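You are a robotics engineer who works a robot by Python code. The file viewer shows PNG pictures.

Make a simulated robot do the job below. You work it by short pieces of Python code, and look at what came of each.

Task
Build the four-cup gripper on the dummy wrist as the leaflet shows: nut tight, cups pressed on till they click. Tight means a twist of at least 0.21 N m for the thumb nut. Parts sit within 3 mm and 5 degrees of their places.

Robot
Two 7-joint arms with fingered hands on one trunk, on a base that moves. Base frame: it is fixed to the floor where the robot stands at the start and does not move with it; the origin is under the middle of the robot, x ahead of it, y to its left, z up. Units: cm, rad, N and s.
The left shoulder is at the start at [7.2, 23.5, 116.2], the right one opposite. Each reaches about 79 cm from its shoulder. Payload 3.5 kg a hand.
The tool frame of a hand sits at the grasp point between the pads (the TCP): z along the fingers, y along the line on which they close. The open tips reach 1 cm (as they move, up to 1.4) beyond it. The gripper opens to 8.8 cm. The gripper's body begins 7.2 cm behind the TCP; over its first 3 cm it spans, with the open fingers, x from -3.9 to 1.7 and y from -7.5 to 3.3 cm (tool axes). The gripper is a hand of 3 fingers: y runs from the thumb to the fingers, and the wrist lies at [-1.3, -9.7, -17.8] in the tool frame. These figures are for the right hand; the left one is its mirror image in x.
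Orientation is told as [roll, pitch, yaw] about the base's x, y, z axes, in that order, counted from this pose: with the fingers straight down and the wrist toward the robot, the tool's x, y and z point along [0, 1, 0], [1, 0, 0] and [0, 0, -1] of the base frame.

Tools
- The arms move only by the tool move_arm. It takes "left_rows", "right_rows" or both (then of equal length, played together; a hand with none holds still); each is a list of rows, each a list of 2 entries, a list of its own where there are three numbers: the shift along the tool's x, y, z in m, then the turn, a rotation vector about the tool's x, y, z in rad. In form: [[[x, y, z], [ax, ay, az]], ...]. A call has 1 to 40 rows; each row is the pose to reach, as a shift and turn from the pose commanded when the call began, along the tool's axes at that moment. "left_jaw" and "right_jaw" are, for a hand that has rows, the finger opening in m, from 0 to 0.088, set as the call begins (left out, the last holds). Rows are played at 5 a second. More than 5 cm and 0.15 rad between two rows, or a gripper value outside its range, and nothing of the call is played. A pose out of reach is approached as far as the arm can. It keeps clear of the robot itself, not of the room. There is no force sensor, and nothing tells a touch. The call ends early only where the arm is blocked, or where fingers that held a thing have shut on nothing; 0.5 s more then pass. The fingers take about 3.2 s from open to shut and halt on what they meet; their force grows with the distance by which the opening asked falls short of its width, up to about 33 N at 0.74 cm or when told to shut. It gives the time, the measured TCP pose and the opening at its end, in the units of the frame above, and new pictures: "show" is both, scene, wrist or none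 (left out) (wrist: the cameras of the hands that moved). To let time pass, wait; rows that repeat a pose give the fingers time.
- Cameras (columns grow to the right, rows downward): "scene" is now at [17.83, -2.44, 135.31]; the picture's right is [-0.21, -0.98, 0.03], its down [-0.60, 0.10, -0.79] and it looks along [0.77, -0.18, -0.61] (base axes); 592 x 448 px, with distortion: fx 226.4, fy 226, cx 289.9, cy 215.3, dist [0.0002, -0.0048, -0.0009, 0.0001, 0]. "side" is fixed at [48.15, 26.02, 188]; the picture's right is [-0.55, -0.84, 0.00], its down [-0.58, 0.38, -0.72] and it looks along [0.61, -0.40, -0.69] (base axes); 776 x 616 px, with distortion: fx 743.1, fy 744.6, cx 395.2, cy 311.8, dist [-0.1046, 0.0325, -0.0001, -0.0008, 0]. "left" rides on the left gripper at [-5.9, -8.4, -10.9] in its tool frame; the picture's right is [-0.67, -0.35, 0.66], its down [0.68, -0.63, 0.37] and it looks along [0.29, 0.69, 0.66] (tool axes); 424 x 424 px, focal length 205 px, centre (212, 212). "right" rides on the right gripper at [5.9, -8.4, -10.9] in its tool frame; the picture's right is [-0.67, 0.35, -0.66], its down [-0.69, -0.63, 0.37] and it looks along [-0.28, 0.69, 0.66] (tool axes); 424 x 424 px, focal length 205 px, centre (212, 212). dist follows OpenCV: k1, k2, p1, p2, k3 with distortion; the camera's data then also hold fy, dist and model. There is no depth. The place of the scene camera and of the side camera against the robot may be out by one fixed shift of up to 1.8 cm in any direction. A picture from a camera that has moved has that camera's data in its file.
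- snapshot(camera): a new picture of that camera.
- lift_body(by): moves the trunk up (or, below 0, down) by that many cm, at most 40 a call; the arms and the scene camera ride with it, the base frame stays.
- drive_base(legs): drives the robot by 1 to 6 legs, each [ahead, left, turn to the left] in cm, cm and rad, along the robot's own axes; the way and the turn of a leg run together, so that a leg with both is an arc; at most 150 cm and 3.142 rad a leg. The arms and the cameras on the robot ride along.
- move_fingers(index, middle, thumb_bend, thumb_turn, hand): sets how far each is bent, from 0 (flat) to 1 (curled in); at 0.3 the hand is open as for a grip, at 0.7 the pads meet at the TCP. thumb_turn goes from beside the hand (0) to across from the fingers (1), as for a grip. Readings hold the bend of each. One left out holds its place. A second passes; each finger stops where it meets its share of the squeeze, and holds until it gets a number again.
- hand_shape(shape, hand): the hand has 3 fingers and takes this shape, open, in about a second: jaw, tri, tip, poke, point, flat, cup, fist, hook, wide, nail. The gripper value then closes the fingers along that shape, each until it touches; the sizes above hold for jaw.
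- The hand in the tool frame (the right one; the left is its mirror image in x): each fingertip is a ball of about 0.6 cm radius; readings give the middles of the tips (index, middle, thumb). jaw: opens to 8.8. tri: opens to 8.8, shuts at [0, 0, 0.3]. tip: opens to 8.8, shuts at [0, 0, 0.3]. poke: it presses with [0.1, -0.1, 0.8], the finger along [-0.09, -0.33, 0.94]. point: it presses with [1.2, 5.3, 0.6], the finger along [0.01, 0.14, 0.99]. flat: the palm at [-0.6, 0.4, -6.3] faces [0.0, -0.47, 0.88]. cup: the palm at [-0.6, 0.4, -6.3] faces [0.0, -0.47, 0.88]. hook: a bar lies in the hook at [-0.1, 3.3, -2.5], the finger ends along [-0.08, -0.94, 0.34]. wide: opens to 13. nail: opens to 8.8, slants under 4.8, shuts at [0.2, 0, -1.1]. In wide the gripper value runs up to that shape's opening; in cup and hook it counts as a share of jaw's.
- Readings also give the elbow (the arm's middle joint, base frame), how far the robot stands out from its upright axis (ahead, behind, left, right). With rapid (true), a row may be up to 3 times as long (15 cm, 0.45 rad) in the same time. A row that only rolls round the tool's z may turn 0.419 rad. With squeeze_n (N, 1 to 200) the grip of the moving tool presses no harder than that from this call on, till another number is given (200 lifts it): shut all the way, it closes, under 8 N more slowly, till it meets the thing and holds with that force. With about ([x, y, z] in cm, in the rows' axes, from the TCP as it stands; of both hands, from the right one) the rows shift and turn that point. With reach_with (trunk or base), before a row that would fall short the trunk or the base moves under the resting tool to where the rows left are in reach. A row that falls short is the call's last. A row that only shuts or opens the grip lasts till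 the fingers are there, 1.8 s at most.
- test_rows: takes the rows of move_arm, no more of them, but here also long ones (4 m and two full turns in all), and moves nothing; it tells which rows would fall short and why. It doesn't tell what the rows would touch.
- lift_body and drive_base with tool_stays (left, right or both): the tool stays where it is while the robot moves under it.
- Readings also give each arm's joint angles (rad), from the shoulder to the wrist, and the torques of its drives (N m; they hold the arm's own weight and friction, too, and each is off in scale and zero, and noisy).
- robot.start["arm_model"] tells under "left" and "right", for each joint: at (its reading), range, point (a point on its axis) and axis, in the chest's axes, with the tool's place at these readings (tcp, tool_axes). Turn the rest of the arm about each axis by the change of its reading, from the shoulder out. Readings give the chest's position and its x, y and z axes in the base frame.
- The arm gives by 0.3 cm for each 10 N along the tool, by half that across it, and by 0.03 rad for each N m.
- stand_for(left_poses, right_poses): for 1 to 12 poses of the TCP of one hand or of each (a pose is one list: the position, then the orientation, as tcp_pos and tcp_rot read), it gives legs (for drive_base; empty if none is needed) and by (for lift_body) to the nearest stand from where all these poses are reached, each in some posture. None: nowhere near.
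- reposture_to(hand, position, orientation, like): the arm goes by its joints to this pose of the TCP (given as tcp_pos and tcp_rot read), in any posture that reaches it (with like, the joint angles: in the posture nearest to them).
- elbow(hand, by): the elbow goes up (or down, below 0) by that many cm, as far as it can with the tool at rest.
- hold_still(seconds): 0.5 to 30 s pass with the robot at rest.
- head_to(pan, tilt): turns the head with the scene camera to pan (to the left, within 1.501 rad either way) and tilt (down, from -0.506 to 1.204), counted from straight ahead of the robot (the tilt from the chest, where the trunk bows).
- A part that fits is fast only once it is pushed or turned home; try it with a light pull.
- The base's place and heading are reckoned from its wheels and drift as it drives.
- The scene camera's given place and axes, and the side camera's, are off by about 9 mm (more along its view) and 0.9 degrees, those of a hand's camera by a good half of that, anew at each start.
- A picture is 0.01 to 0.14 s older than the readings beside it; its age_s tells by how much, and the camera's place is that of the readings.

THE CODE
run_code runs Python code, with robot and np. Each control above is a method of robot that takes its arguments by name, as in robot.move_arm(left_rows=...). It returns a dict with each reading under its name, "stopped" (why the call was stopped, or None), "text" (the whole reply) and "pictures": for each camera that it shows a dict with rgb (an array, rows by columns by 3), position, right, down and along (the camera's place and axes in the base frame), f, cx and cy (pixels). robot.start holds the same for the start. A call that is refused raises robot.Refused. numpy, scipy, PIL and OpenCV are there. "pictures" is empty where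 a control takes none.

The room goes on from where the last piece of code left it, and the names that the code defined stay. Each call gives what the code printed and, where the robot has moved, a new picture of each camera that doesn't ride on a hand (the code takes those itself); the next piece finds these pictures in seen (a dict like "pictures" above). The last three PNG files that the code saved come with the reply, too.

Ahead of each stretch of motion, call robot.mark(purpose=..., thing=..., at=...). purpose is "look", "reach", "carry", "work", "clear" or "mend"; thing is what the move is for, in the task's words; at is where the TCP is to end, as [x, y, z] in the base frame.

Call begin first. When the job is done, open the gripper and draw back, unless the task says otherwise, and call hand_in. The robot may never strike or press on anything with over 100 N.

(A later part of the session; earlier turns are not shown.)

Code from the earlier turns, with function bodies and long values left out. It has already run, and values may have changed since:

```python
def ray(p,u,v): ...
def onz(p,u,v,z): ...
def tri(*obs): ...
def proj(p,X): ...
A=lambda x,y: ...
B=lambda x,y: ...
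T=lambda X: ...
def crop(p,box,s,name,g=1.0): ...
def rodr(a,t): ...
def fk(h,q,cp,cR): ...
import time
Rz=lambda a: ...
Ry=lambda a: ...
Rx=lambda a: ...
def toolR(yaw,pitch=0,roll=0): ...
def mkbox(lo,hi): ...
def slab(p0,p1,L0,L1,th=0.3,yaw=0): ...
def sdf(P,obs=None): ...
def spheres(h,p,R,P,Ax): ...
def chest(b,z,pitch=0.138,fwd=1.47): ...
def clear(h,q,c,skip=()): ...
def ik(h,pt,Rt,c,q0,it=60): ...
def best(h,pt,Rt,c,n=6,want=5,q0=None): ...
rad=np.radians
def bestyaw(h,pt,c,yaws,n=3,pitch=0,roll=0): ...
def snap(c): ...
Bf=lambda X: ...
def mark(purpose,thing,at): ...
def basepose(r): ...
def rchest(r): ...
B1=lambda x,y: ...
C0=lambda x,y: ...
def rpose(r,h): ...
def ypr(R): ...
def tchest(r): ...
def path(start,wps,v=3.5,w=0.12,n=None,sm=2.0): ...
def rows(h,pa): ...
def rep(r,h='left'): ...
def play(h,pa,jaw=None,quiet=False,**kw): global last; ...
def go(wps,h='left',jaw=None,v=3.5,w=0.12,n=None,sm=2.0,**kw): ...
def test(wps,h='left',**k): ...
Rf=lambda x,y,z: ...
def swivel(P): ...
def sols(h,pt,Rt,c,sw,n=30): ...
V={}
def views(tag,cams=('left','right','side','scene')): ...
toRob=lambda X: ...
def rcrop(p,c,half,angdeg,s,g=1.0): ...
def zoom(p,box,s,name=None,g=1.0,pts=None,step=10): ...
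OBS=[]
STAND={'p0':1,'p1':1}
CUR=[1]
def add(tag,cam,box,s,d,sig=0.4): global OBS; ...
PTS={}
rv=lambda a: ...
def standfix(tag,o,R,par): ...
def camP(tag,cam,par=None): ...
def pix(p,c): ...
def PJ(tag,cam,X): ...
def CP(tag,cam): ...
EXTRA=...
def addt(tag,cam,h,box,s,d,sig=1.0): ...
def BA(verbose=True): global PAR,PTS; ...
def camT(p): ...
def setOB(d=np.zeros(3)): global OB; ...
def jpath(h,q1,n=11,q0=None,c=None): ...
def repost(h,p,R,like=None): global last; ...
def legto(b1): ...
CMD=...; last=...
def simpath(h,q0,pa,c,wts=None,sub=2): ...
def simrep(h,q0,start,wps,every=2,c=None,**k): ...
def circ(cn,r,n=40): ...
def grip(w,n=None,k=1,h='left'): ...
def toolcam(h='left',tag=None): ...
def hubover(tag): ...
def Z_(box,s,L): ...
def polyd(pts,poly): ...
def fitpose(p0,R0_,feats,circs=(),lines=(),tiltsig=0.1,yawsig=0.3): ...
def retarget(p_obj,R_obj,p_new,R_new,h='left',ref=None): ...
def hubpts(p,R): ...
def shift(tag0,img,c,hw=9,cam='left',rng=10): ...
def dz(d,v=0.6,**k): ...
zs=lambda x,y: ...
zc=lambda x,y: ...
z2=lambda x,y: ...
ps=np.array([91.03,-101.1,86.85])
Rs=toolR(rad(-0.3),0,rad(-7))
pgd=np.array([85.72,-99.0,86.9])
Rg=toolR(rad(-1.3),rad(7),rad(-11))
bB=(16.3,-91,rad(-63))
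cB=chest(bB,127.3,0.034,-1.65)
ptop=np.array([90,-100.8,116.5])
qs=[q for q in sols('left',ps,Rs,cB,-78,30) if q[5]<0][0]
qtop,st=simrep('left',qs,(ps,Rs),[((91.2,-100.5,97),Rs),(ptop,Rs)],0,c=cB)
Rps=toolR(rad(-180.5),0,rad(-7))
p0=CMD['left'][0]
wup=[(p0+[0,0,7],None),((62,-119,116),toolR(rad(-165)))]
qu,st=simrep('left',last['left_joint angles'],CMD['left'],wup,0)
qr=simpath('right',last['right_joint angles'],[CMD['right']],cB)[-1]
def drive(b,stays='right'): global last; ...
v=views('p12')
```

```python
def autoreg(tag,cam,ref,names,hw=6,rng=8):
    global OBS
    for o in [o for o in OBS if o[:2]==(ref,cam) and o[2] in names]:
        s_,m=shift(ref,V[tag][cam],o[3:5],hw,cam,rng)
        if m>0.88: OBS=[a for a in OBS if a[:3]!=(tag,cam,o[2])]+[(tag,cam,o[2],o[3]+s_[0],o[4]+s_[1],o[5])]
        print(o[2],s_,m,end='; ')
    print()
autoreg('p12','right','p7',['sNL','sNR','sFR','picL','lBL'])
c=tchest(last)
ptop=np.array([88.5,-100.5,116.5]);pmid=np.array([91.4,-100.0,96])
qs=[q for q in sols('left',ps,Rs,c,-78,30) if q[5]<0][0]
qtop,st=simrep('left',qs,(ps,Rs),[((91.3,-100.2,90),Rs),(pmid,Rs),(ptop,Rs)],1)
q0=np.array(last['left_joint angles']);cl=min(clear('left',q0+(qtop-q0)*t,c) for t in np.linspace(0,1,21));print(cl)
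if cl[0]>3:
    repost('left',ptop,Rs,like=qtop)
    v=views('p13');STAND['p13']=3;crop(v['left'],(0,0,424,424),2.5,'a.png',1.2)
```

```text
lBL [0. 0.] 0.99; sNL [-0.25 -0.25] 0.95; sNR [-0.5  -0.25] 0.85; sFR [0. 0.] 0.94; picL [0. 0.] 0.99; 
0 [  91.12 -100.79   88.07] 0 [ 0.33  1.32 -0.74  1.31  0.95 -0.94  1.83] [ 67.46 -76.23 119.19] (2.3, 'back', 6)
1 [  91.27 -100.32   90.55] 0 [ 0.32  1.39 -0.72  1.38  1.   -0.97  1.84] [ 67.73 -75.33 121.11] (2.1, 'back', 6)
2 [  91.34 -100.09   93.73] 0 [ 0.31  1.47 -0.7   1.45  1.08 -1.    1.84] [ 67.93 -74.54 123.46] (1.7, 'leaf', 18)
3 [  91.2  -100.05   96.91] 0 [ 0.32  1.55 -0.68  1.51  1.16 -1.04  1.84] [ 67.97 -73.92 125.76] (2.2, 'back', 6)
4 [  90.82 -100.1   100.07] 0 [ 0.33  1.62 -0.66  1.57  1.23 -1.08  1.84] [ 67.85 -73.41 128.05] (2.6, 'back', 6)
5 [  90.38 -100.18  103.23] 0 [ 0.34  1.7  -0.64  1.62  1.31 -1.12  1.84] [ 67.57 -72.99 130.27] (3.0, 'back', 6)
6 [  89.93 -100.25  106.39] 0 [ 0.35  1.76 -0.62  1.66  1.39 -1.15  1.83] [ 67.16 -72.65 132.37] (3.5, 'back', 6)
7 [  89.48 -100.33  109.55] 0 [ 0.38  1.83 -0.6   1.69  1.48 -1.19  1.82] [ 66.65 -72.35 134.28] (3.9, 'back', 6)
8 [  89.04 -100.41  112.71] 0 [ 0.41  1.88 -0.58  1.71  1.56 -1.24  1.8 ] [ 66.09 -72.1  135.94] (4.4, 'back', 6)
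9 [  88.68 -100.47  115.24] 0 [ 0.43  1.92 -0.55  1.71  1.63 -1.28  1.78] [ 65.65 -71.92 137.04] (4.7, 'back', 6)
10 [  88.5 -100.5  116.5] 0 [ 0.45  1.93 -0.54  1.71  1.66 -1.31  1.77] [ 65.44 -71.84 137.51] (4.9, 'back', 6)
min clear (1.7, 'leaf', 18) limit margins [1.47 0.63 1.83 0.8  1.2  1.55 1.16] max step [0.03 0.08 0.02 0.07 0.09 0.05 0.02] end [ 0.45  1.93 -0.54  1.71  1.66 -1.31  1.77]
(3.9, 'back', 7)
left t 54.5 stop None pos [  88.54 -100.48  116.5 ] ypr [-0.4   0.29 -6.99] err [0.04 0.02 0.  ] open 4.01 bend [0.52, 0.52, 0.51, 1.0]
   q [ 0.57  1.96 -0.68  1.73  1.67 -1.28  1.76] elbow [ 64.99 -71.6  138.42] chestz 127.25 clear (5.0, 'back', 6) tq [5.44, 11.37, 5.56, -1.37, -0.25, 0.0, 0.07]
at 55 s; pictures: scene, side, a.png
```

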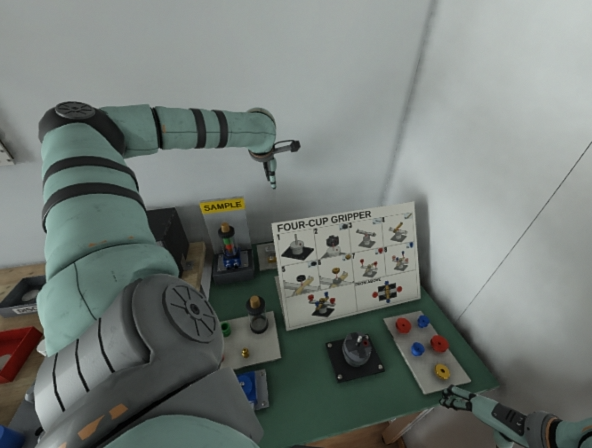

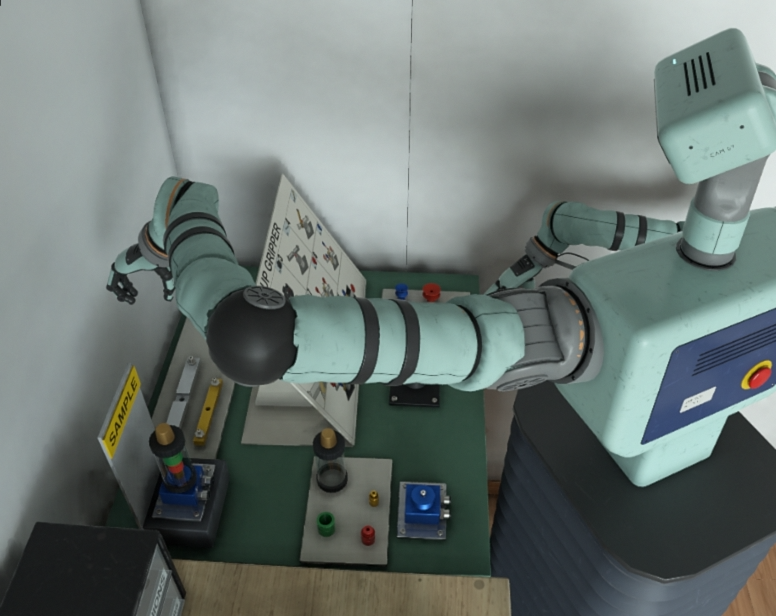

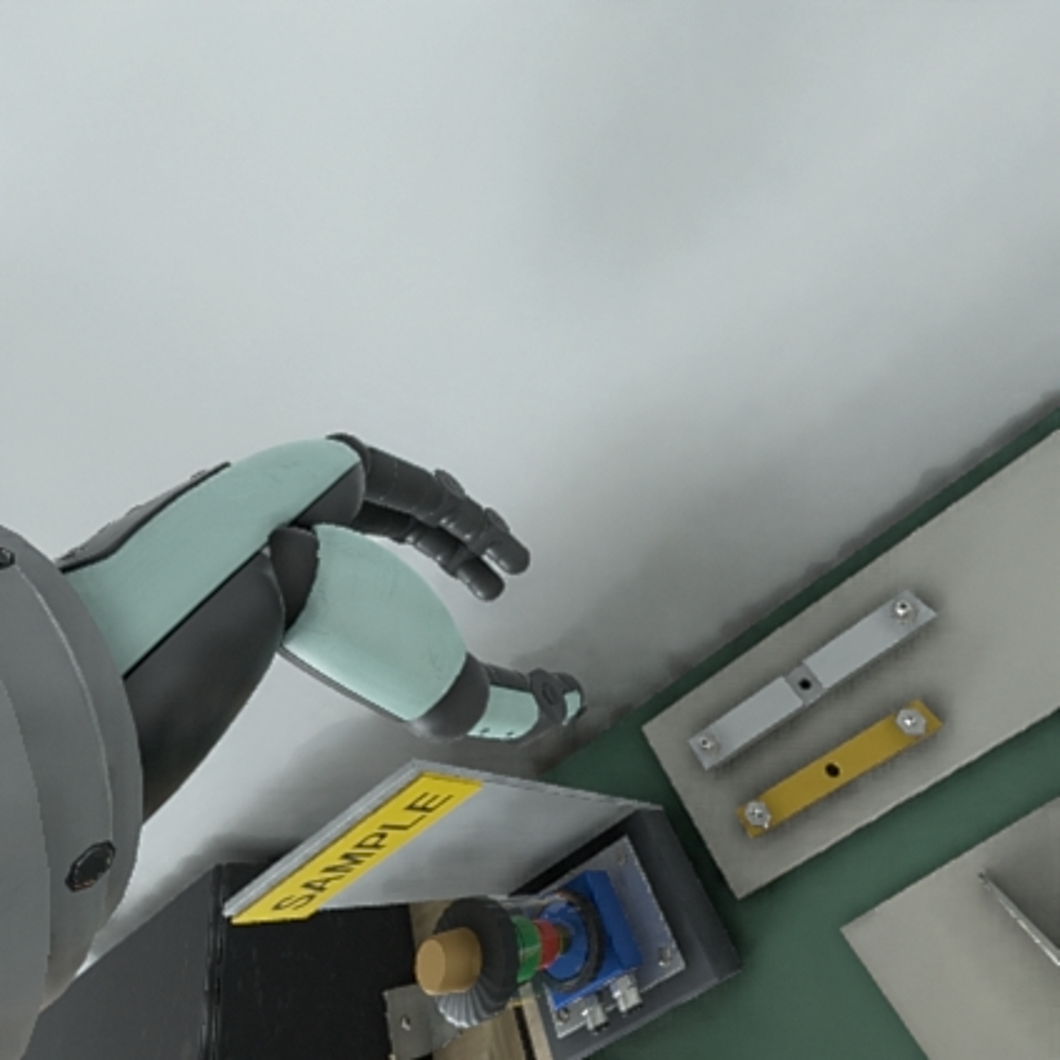

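```python
zoom(V['p13']['left'],(245,225,400,385),7,'a.png',1.2,PJ('p13','left',[PTS['silvR'],PTS['goldR']]))
print(tri(zs(351,163),(CP('p13','left'),424/2.5,773/2.5)),tri(zs(588,668),(CP('p13','left'),432/2.5,966/2.5)))
simrep('left',last['left_joint angles'],CMD['left'],[(pmid,Rs),((91.3,-100.2,90),Rs),(ps,Rs)],0)
go([(pmid+[0,0,1],Rs)])
v=views('p14');STAND['p14']=3;crop(v['left'],(0,0,424,424),2.5,'b.png',1.2);zoom(v['left'],(210,140,400,330),6,'c.png',1.2,PJ('p14','left',[PTS['silvR'],PTS['goldR']]))
```

```text
(array([ 89.3 , -91.42, 111.54]), [0.0, 0.0]) (array([ 84.46, -84.89, 106.06]), [0.03, 0.03])
min clear (1.7, 'leaf', 18) limit margins [1.54 0.64 1.69 0.79 1.23 1.59 1.12] max step [0.03 0.08 0.03 0.07 0.08 0.06 0.02] end [ 0.4   1.32 -0.88  1.28  0.93 -0.88  1.88]
left t 56.5 stop None pos [ 91.23 -99.97  96.92] ypr [-0.51  0.11 -6.88] err [-0.17  0.03 -0.08] open 4.01 bend [0.52, 0.52, 0.51, 1.0]
   q [ 0.39  1.6  -0.82  1.53  1.17 -0.98  1.86] elbow [ 68.07 -74.6  127.62] chestz 127.25 clear (2.2, 'back', 6) tq [5.99, 12.42, 5.2, -0.06, -0.28, 0.02, 0.11]
at 56 s; pictures: scene, side, a.png, b.png, c.png
```

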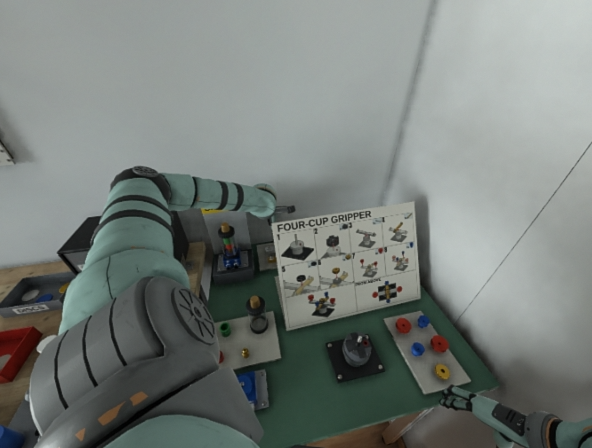

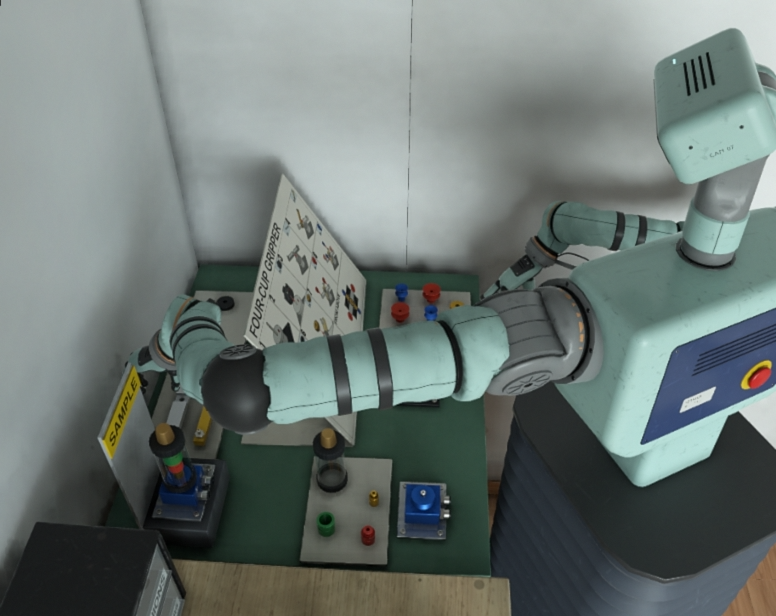

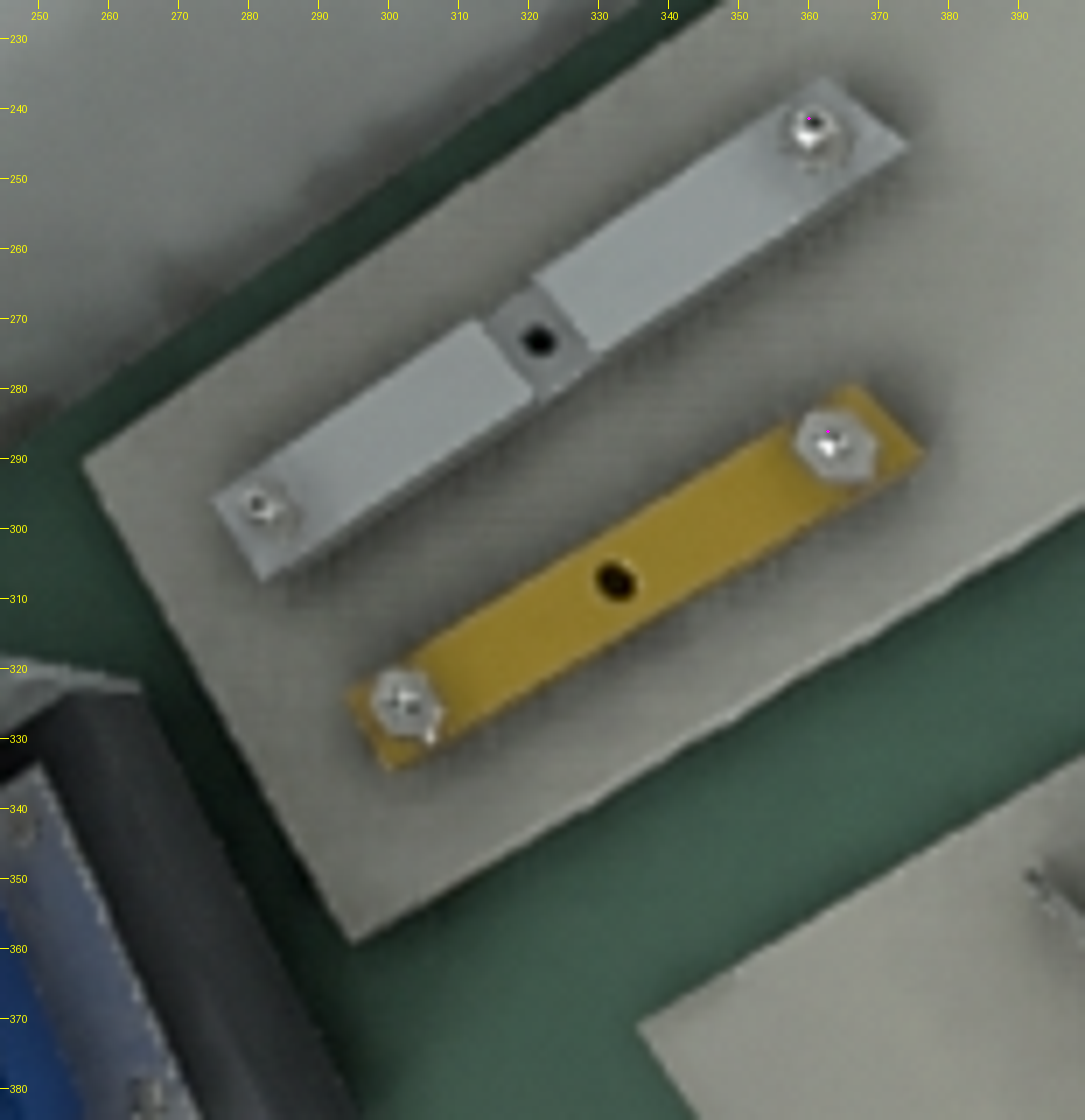

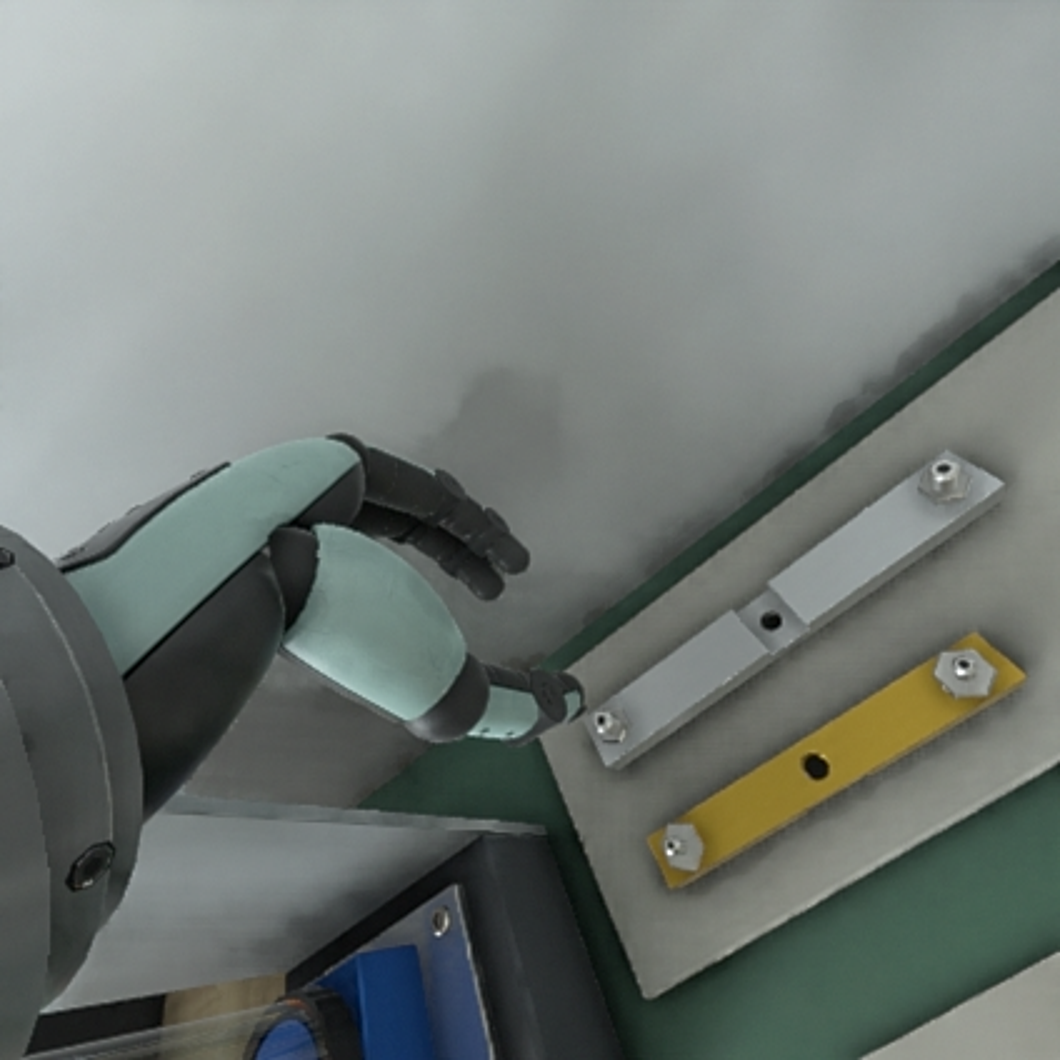

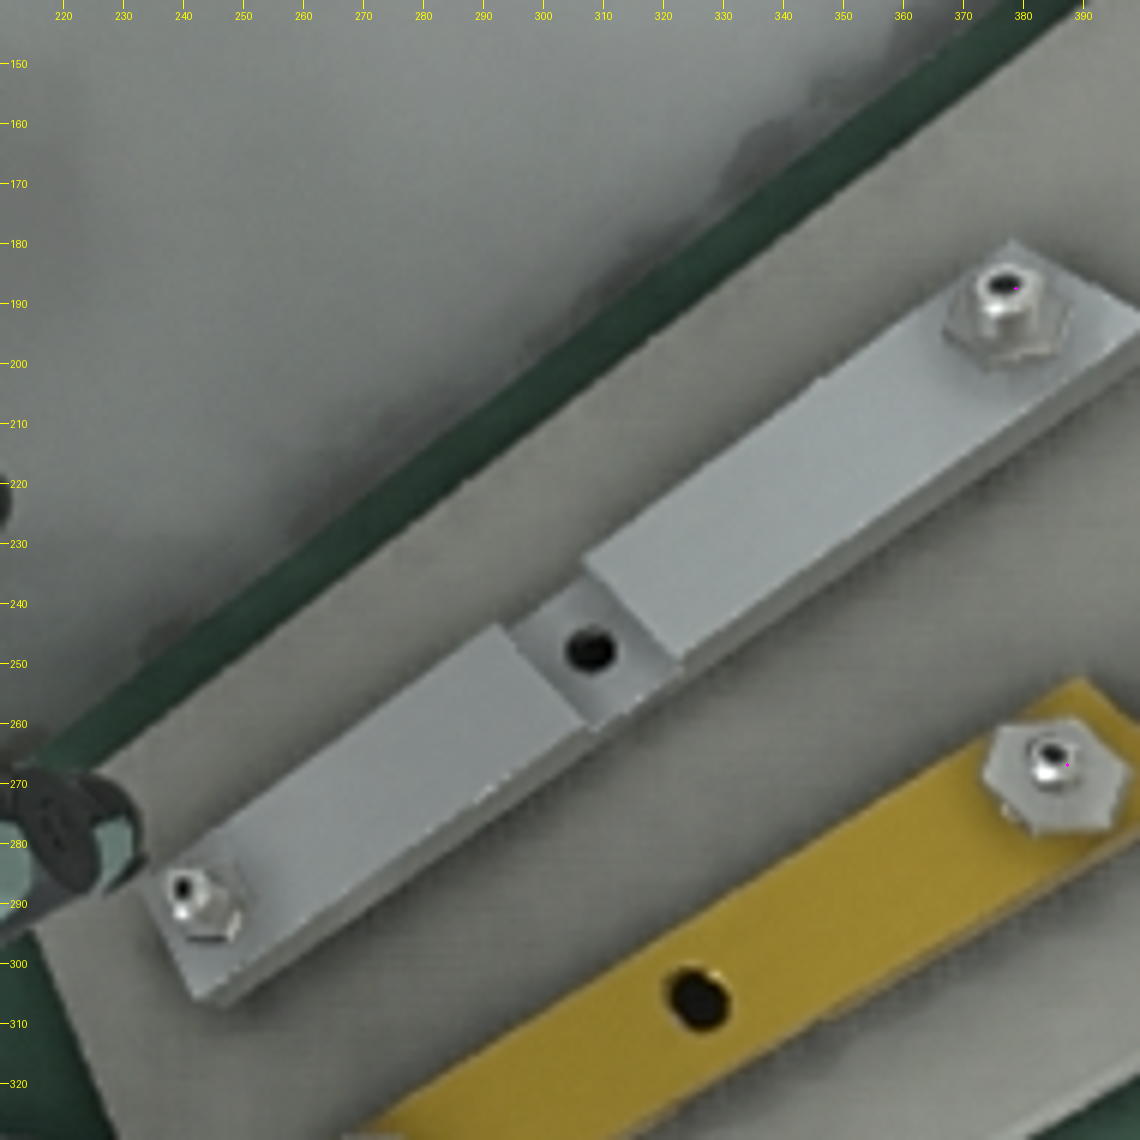

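```python
add('p13','left',(245,225),7,dict(silvR=(814,123),silvL=(258,504),silv=(540,342),gold=(615,582),mFL=(81,462),mNL=(353,943),n1=(531,279),n2=(590,353),n3=(476,318),n4=(533,393),e1=(824,76),e2=(908,146),e4=(263,581)))
add('p14','left',(210,140),6,dict(silvR=(1005,285),silvL=(183,889),silv=(591,651),gold=(699,1000),goldR=(1052,754),n1=(582,558),n2=(680,658),n3=(498,623),n4=(586,723),e1=(1013,240),e4=(198,999)))
add('p14','left',(0,0),2.5,dict(mNL=(646,998),e2=(1005,484),goldL=(671,847)),0.6)
add('p0','side',(160,345),12,dict(silv=(262,654),gold=(575,767),goldL=(462,1015),n1=(194,577),n2=(358,580),n3=(152,680),n4=(318,680),e2=(481,155)))
EXTRA.append(lambda P:[(P[a][2]-P['n1'][2])/0.02 for a in ['n2','n3','n4','e1','e2','e4']]+[(P['silvL'][2]-P['silvR'][2])/0.02,(P['goldL'][2]-P['goldR'][2])/0.02,(P['mNL'][2]-P['mNR'][2])/0.03])
CUR[0]=3;t0=time.time()
BA(['silv','silvL','silvR','gold','goldL','goldR','n1','n2','n3','n4','e1','e2','e4','mNL','tip','flange']);print(time.time()-t0)
print(last['left_fingertips'])
```

```text
rms 0.29030208605529506 big [(('p0', 'side', 'backC'), array([1.69, 0.14])), (('p1', 'right', 'lTR'), array([-1.22,  0.36])), (('p13', 'left', 'n2'), array([1.41, 0.09])), (('p2', 'right', 'tip'), array([1.28, 0.61])), (('p1', 'left', 'tool'), array([-2.46, -1.59]))]
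('m', 'side') [-0.87 -0.53  0.44] [-0.11  0.8   0.23]
('m', 'scene') [-0.39  0.67  0.48] [-0.22  0.64 -0.17]
('m', 'left') [ 0.42 -0.14 -1.22] [-0.19 -0.06 -0.04]
('m', 'right') [ 0.56 -0.16 -0.28] [-0.07 -0.13  0.15]
('st', 1) [ 0.05 -0.26 -0.  ] [-0.23]
('st', 2) [ 0.07  0.05 -0.  ] [-0.01]
e1 [  92.26 -115.42   86.99] [0.11 0.1  0.13]
e2 [  89.9  -115.4    86.99] [0.1  0.1  0.13]
e4 [ 89.92 -96.42  86.99] [0.1  0.1  0.13]
flange [  49.91 -113.41   89.92] [0.1  0.11 0.09]
gold [  85.74 -103.6    86.99] [0.09 0.08 0.16]
goldL [ 85.81 -97.89  88.59] [0.09 0.09 0.13]
goldR [  85.63 -109.26   88.59] [0.09 0.08 0.13]
mNL [ 82.72 -93.34  85.9 ] [0.1  0.11 0.12]
n1 [  92.28 -106.83   86.99] [0.1  0.09 0.13]
n2 [  89.9  -106.83   86.99] [0.1  0.09 0.13]
n3 [  92.29 -104.97   86.98] [0.1  0.09 0.13]
n4 [  89.95 -104.98   86.99] [0.1  0.09 0.13]
silv [  91.08 -105.88   86.43] [0.11 0.09 0.17]
silvL [ 91.05 -97.73  88.6 ] [0.1  0.1  0.14]
silvR [  91.02 -114.03   88.6 ] [0.1  0.09 0.13]
tip [  49.91 -113.4    95.37] [0.1  0.11 0.1 ]
1.2998192310333252
[[-0.51, 2.65, 0.32], [0.83, 2.54, 0.28], [0.05, -2.77, 0.17]]
at 56 s; pictures: none, as the robot has not moved
```

```python
Rs=toolR(rad(0),0,rad(-7));ps=np.array([91.15,-101.25,86.92])
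go([((91.3,-100.6,90.5),Rs),(ps,Rs)],v=2.0,sm=1)
v=views('p15');STAND['p15']=3;zoom(v['left'],(150,120,400,330),5,'a.png',1.3,PJ('p15','left',[PTS[n] for n in ['silvR','silv','silvL','goldR','gold','n1','n2','n3','n4']]))
if not last['stopped']:
    grip(0,30,2)
    v=views('p16');STAND['p16']=3;zoom(v['left'],(150,120,400,330),5,'b.png',1.3,PJ('p16','left',[PTS[n] for n in ['silvR','silv','silvL','goldR','gold','n1','n2','n3','n4']]))
```

```text
left t 58.3 stop None pos [  91.16 -101.18   86.93] ypr [-0.06  0.11 -6.88] err [0.01 0.07 0.01] open 4.01 bend [0.52, 0.52, 0.51, 1.0]
   q [ 0.38  1.33 -0.85  1.29  0.94 -0.9   1.88] elbow [ 67.32 -77.26 119.63] chestz 127.25 clear (2.4, 'back', 6) tq [7.51, 11.86, 4.58, 0.27, -0.21, 0.01, 0.08]
left t 60.0 stop None pos [  91.12 -101.2    86.9 ] ypr [ 0.12  0.17 -6.99] err [-0.03  0.05 -0.02] open 1.75 bend [0.63, 0.62, 0.61, 1.0]
   q [ 0.38  1.33 -0.85  1.3   0.94 -0.9   1.89] elbow [ 67.32 -77.26 119.63] chestz 127.25 clear (2.5, 'back', 6) tq [7.38, 12.49, 4.83, 0.52, -0.22, -0.05, 0.1]
tips [[-0.6, 1.44, 0.33], [0.87, 1.66, 0.28], [0.03, -1.48, 0.18]]
at 60 s; pictures: scene, side, a.png, b.png
```

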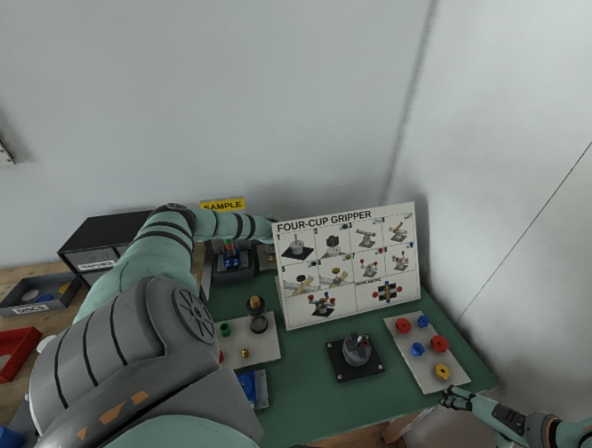

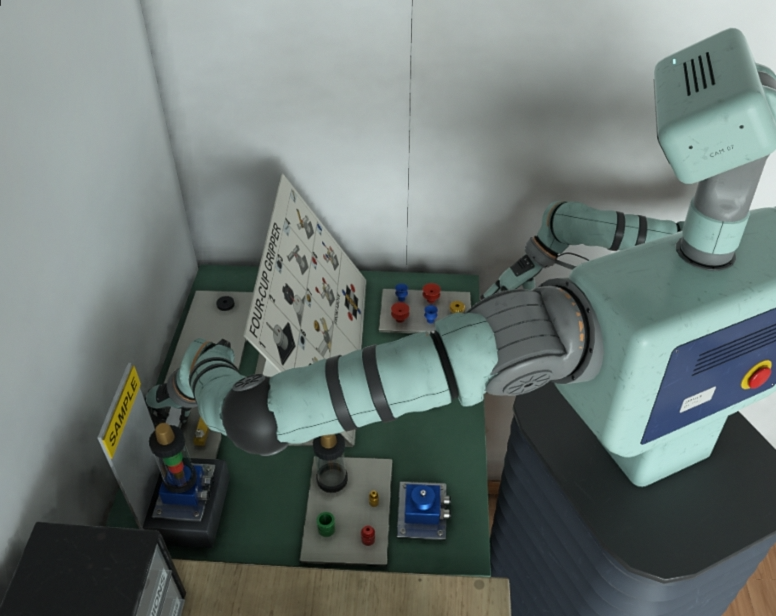

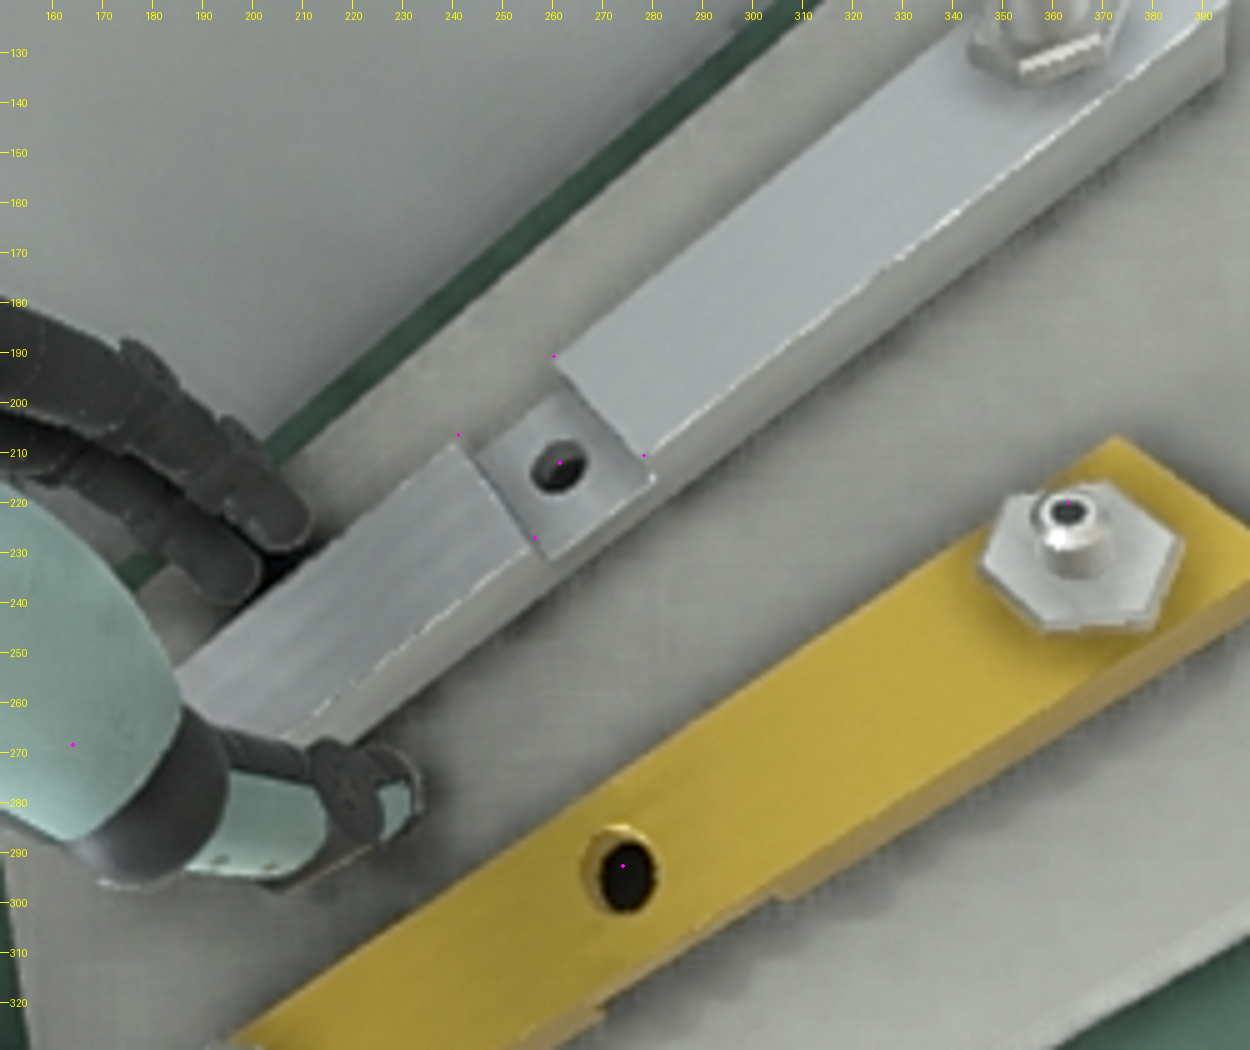

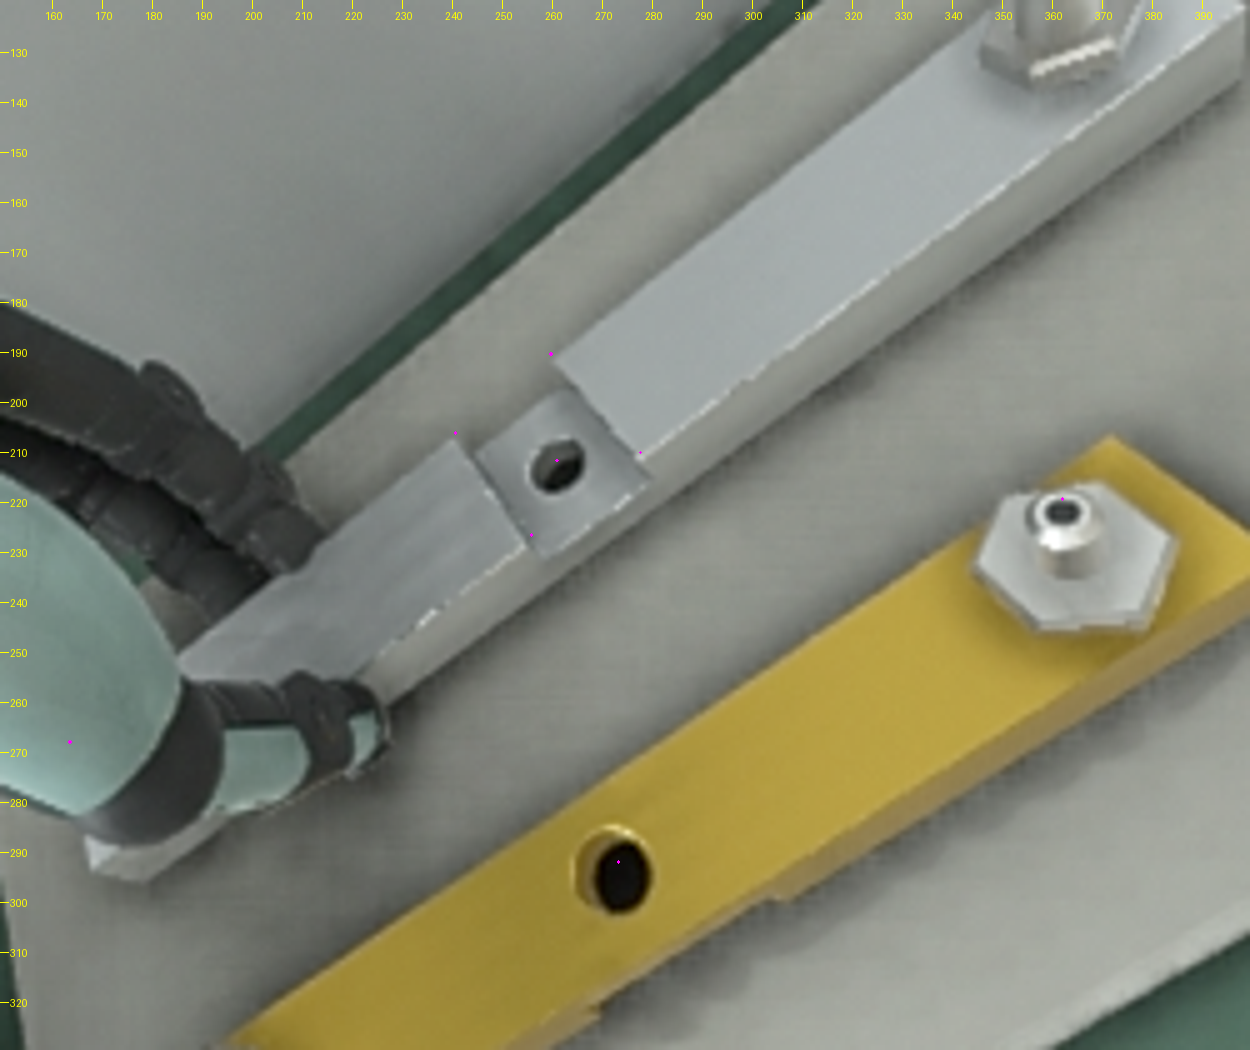

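```python
mark('carry','silver bar',(49.9,-118,92.9))
go([((91.3,-100.6,90.5),Rs),((91.35,-100.2,93.5),Rs)],v=2.0,sm=1)
v=views('p17',('left',));STAND['p17']=3
zoom(V['p16']['left'],(150,80,424,310),4.5,'a.png',1.3);zoom(v['left'],(150,80,424,310),4.5,'b.png',1.3);print(last['left_fingertips'])
```

```text
left t 61.4 stop None pos [  91.27 -100.27   93.55] ypr [ 0.    0.17 -6.93] err [-0.08 -0.07  0.05] open 1.72 bend [0.63, 0.63, 0.61, 1.0]
   q [ 0.39  1.52 -0.84  1.47  1.09 -0.96  1.89] elbow [ 68.04 -75.34 125.1 ] chestz 127.23 clear (1.5, 'leaf', 18) tq [7.72, 12.74, 5.61, -0.33, -0.23, 0.04, 0.11]
[[-0.24, 1.34, 0.28], [0.85, 1.46, 0.21], [-0.07, -1.64, 0.29]]
at 61 s; pictures: scene, side, a.png, b.png
```

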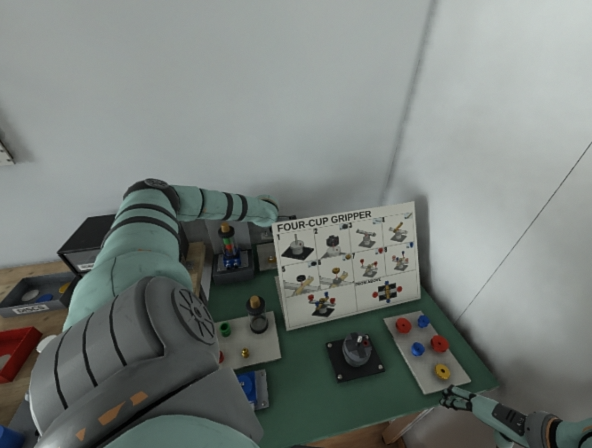

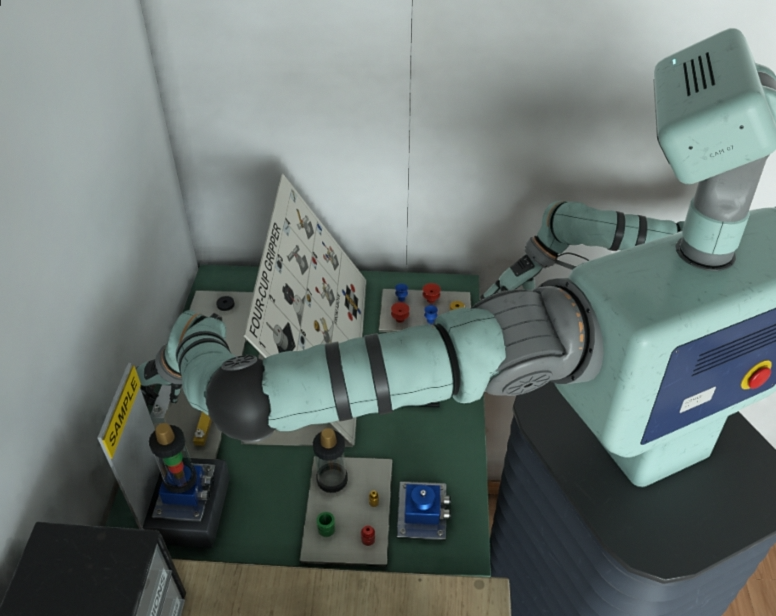

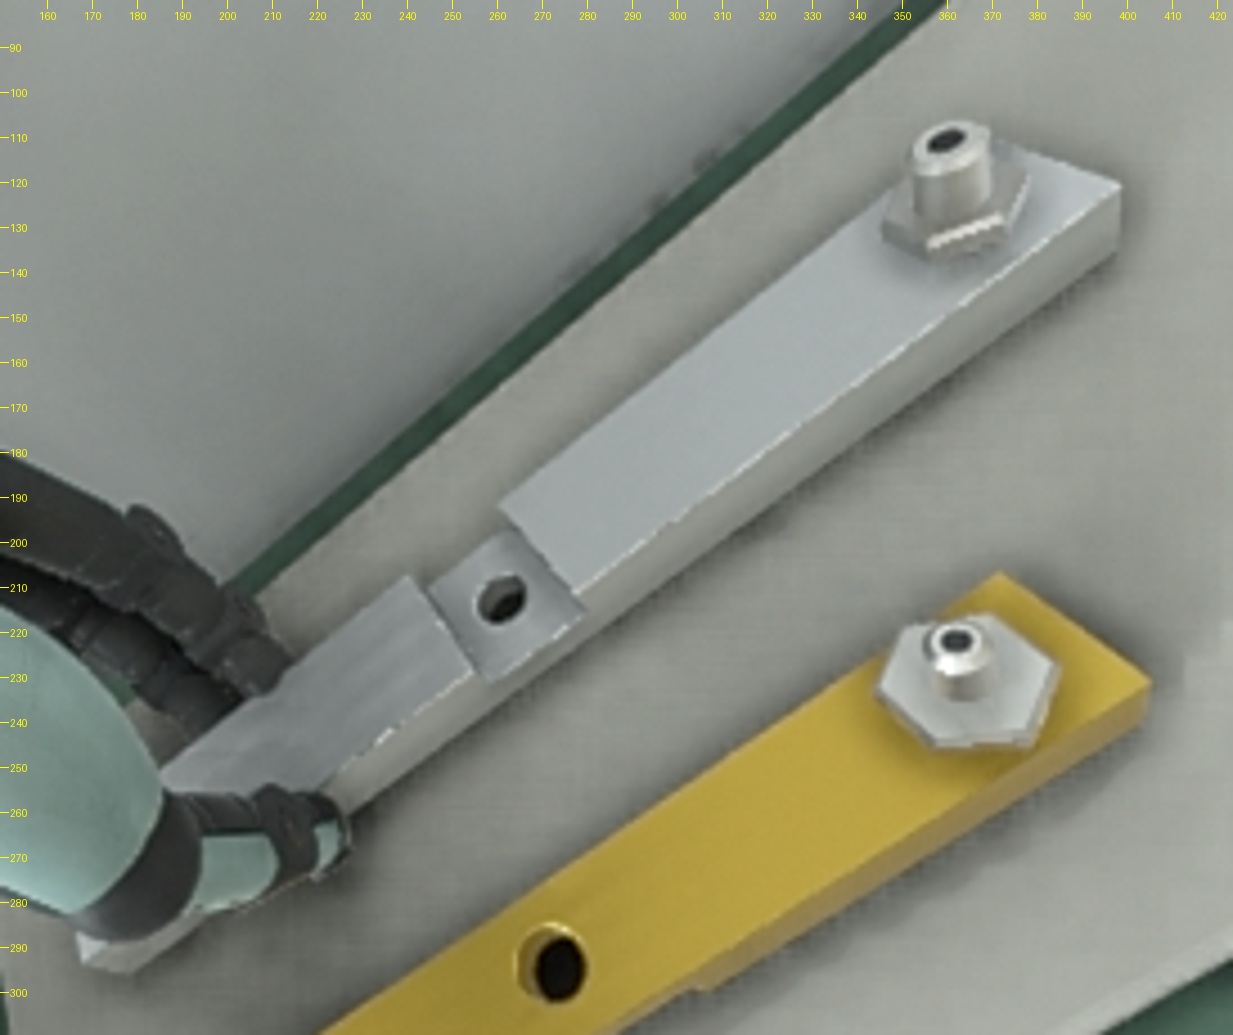

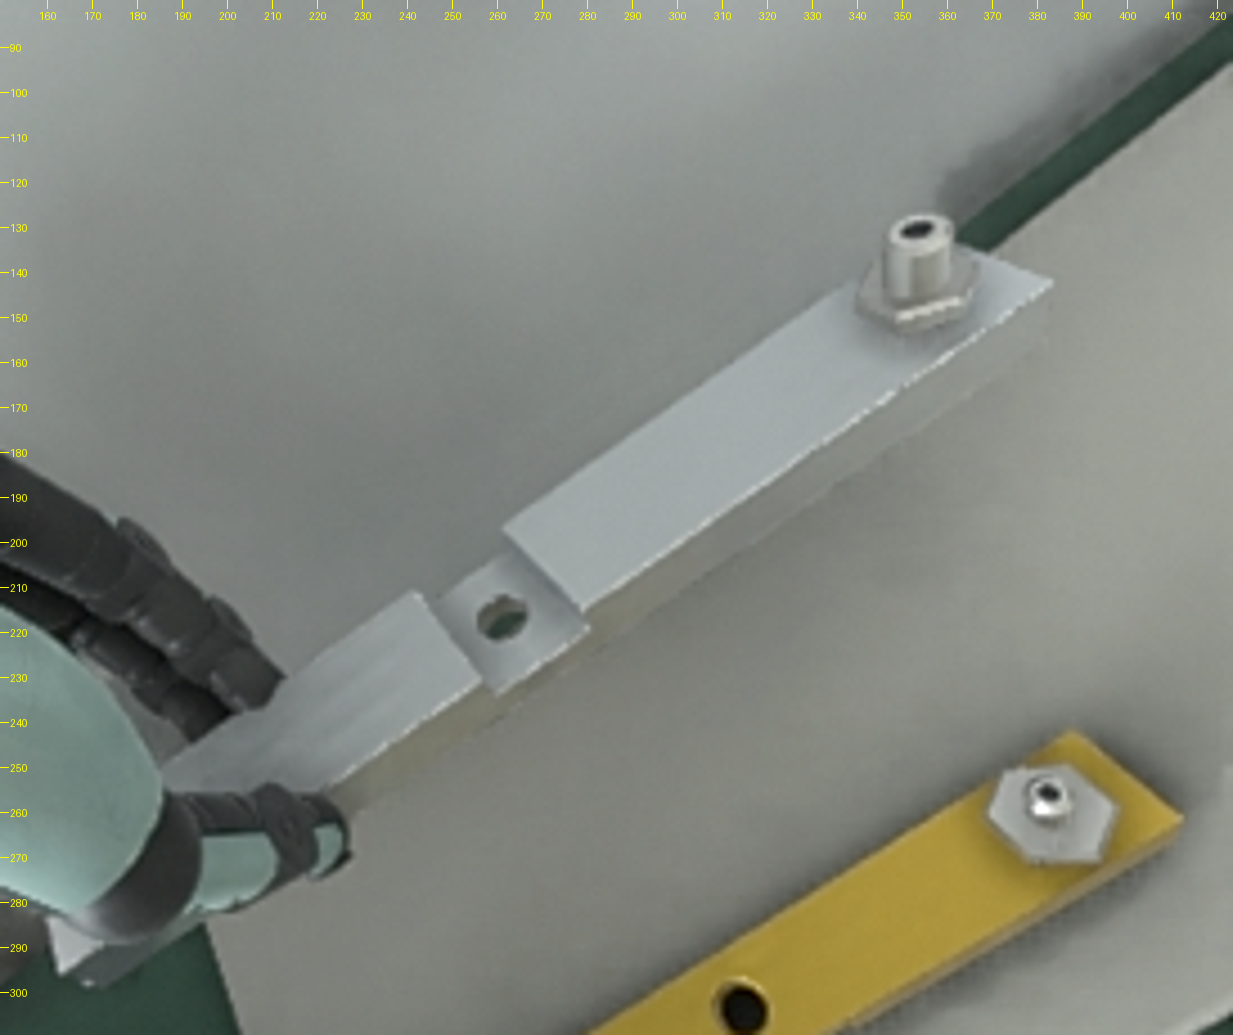

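```python
# silver model: origin = hole top (notch floor); x=+W, y=+L at pick
SM=dict(hole=(0,0,0),nipR=(0,-8.15,2.16),nipL=(0,8.15,2.16),n1=(1.18,-0.93,0.56),n2=(-1.18,-0.93,0.56),n3=(1.18,0.93,0.56),n4=(-1.18,0.93,0.56),e1=(1.18,-9.5,0.56),e2=(-1.18,-9.5,0.56),e4=(-1.18,9.5,0.56),e3=(1.18,9.5,0.56),b2=(-1.18,-9.5,-0.56),b4=(-1.18,9.5,-0.56),b1=(1.18,-9.5,-0.56),b3=(1.18,9.5,-0.56),f2=(-1.18,-0.93,0),f4=(-1.18,0.93,0))
def F(tag,cam,M,box,s,d,sig=0.5): return (tag,cam,[M[k] for k in d],Z_(box,s,list(d.values())),sig)
fitpose(PTS['silv'],np.eye(3),[F('p16','left',SM,(150,80),4.5,dict(hole=(502,599),nipR=(945,140),n1=(497,506),n2=(575,596),n3=(410,575),n4=(472,671),e2=(1121,185),e4=(81,961),b2=(1117,252),f2=(584,617),f4=(492,682)))])
fitpose(PTS['silv']+[0,1,6],np.eye(3),[F('p17','left',SM,(150,80),4.5,dict(hole=(502,617),nipR=(917,229),n1=(502,527),n2=(583,610),n3=(415,589),n4=(481,680),e2=(1053,281),e4=(59,973),f2=(590,629),f4=(498,693)))])
go([(pmid+[0,0,1],Rs),((88.7,-100.5,118),Rs)],v=3.0)
v=views('p18',('left',));STAND['p18']=3;zoom(v['left'],(150,80,424,310),4.5,'b.png',1.3);print(last['left_fingertips'])
```

```text
fit [  91.01 -105.81   86.42] xyz deg [ 0.26  0.3  -1.65] axis [  0.52  -0.48 100.  ] sd [0.02 0.01 0.03] [0.24 0.77 0.17] rms 0.84 max 1.8
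fit [  91.46 -104.78   92.49] xyz deg [ 9.03 -0.13  1.85] axis [  0.29 -15.69  98.76] sd [0.03 0.01 0.03] [0.26 0.93 0.2 ] rms 0.77 max 1.8
left t 63.8 stop None pos [  88.76 -100.36  117.98] ypr [ 0.06  0.11 -6.82] err [ 0.06  0.14 -0.02] open 1.72 bend [0.63, 0.63, 0.6, 1.0]
   q [ 0.57  1.97 -0.64  1.71  1.71 -1.33  1.75] elbow [ 64.65 -71.92 138.35] chestz 127.23 clear (4.8, 'back', 6) tq [6.59, 12.22, 6.45, -1.68, -0.3, 0.05, 0.13]
[[-0.15, 1.38, 0.31], [0.98, 1.4, 0.24], [-0.07, -1.64, 0.29]]
at 64 s; pictures: scene, side, b.png
```

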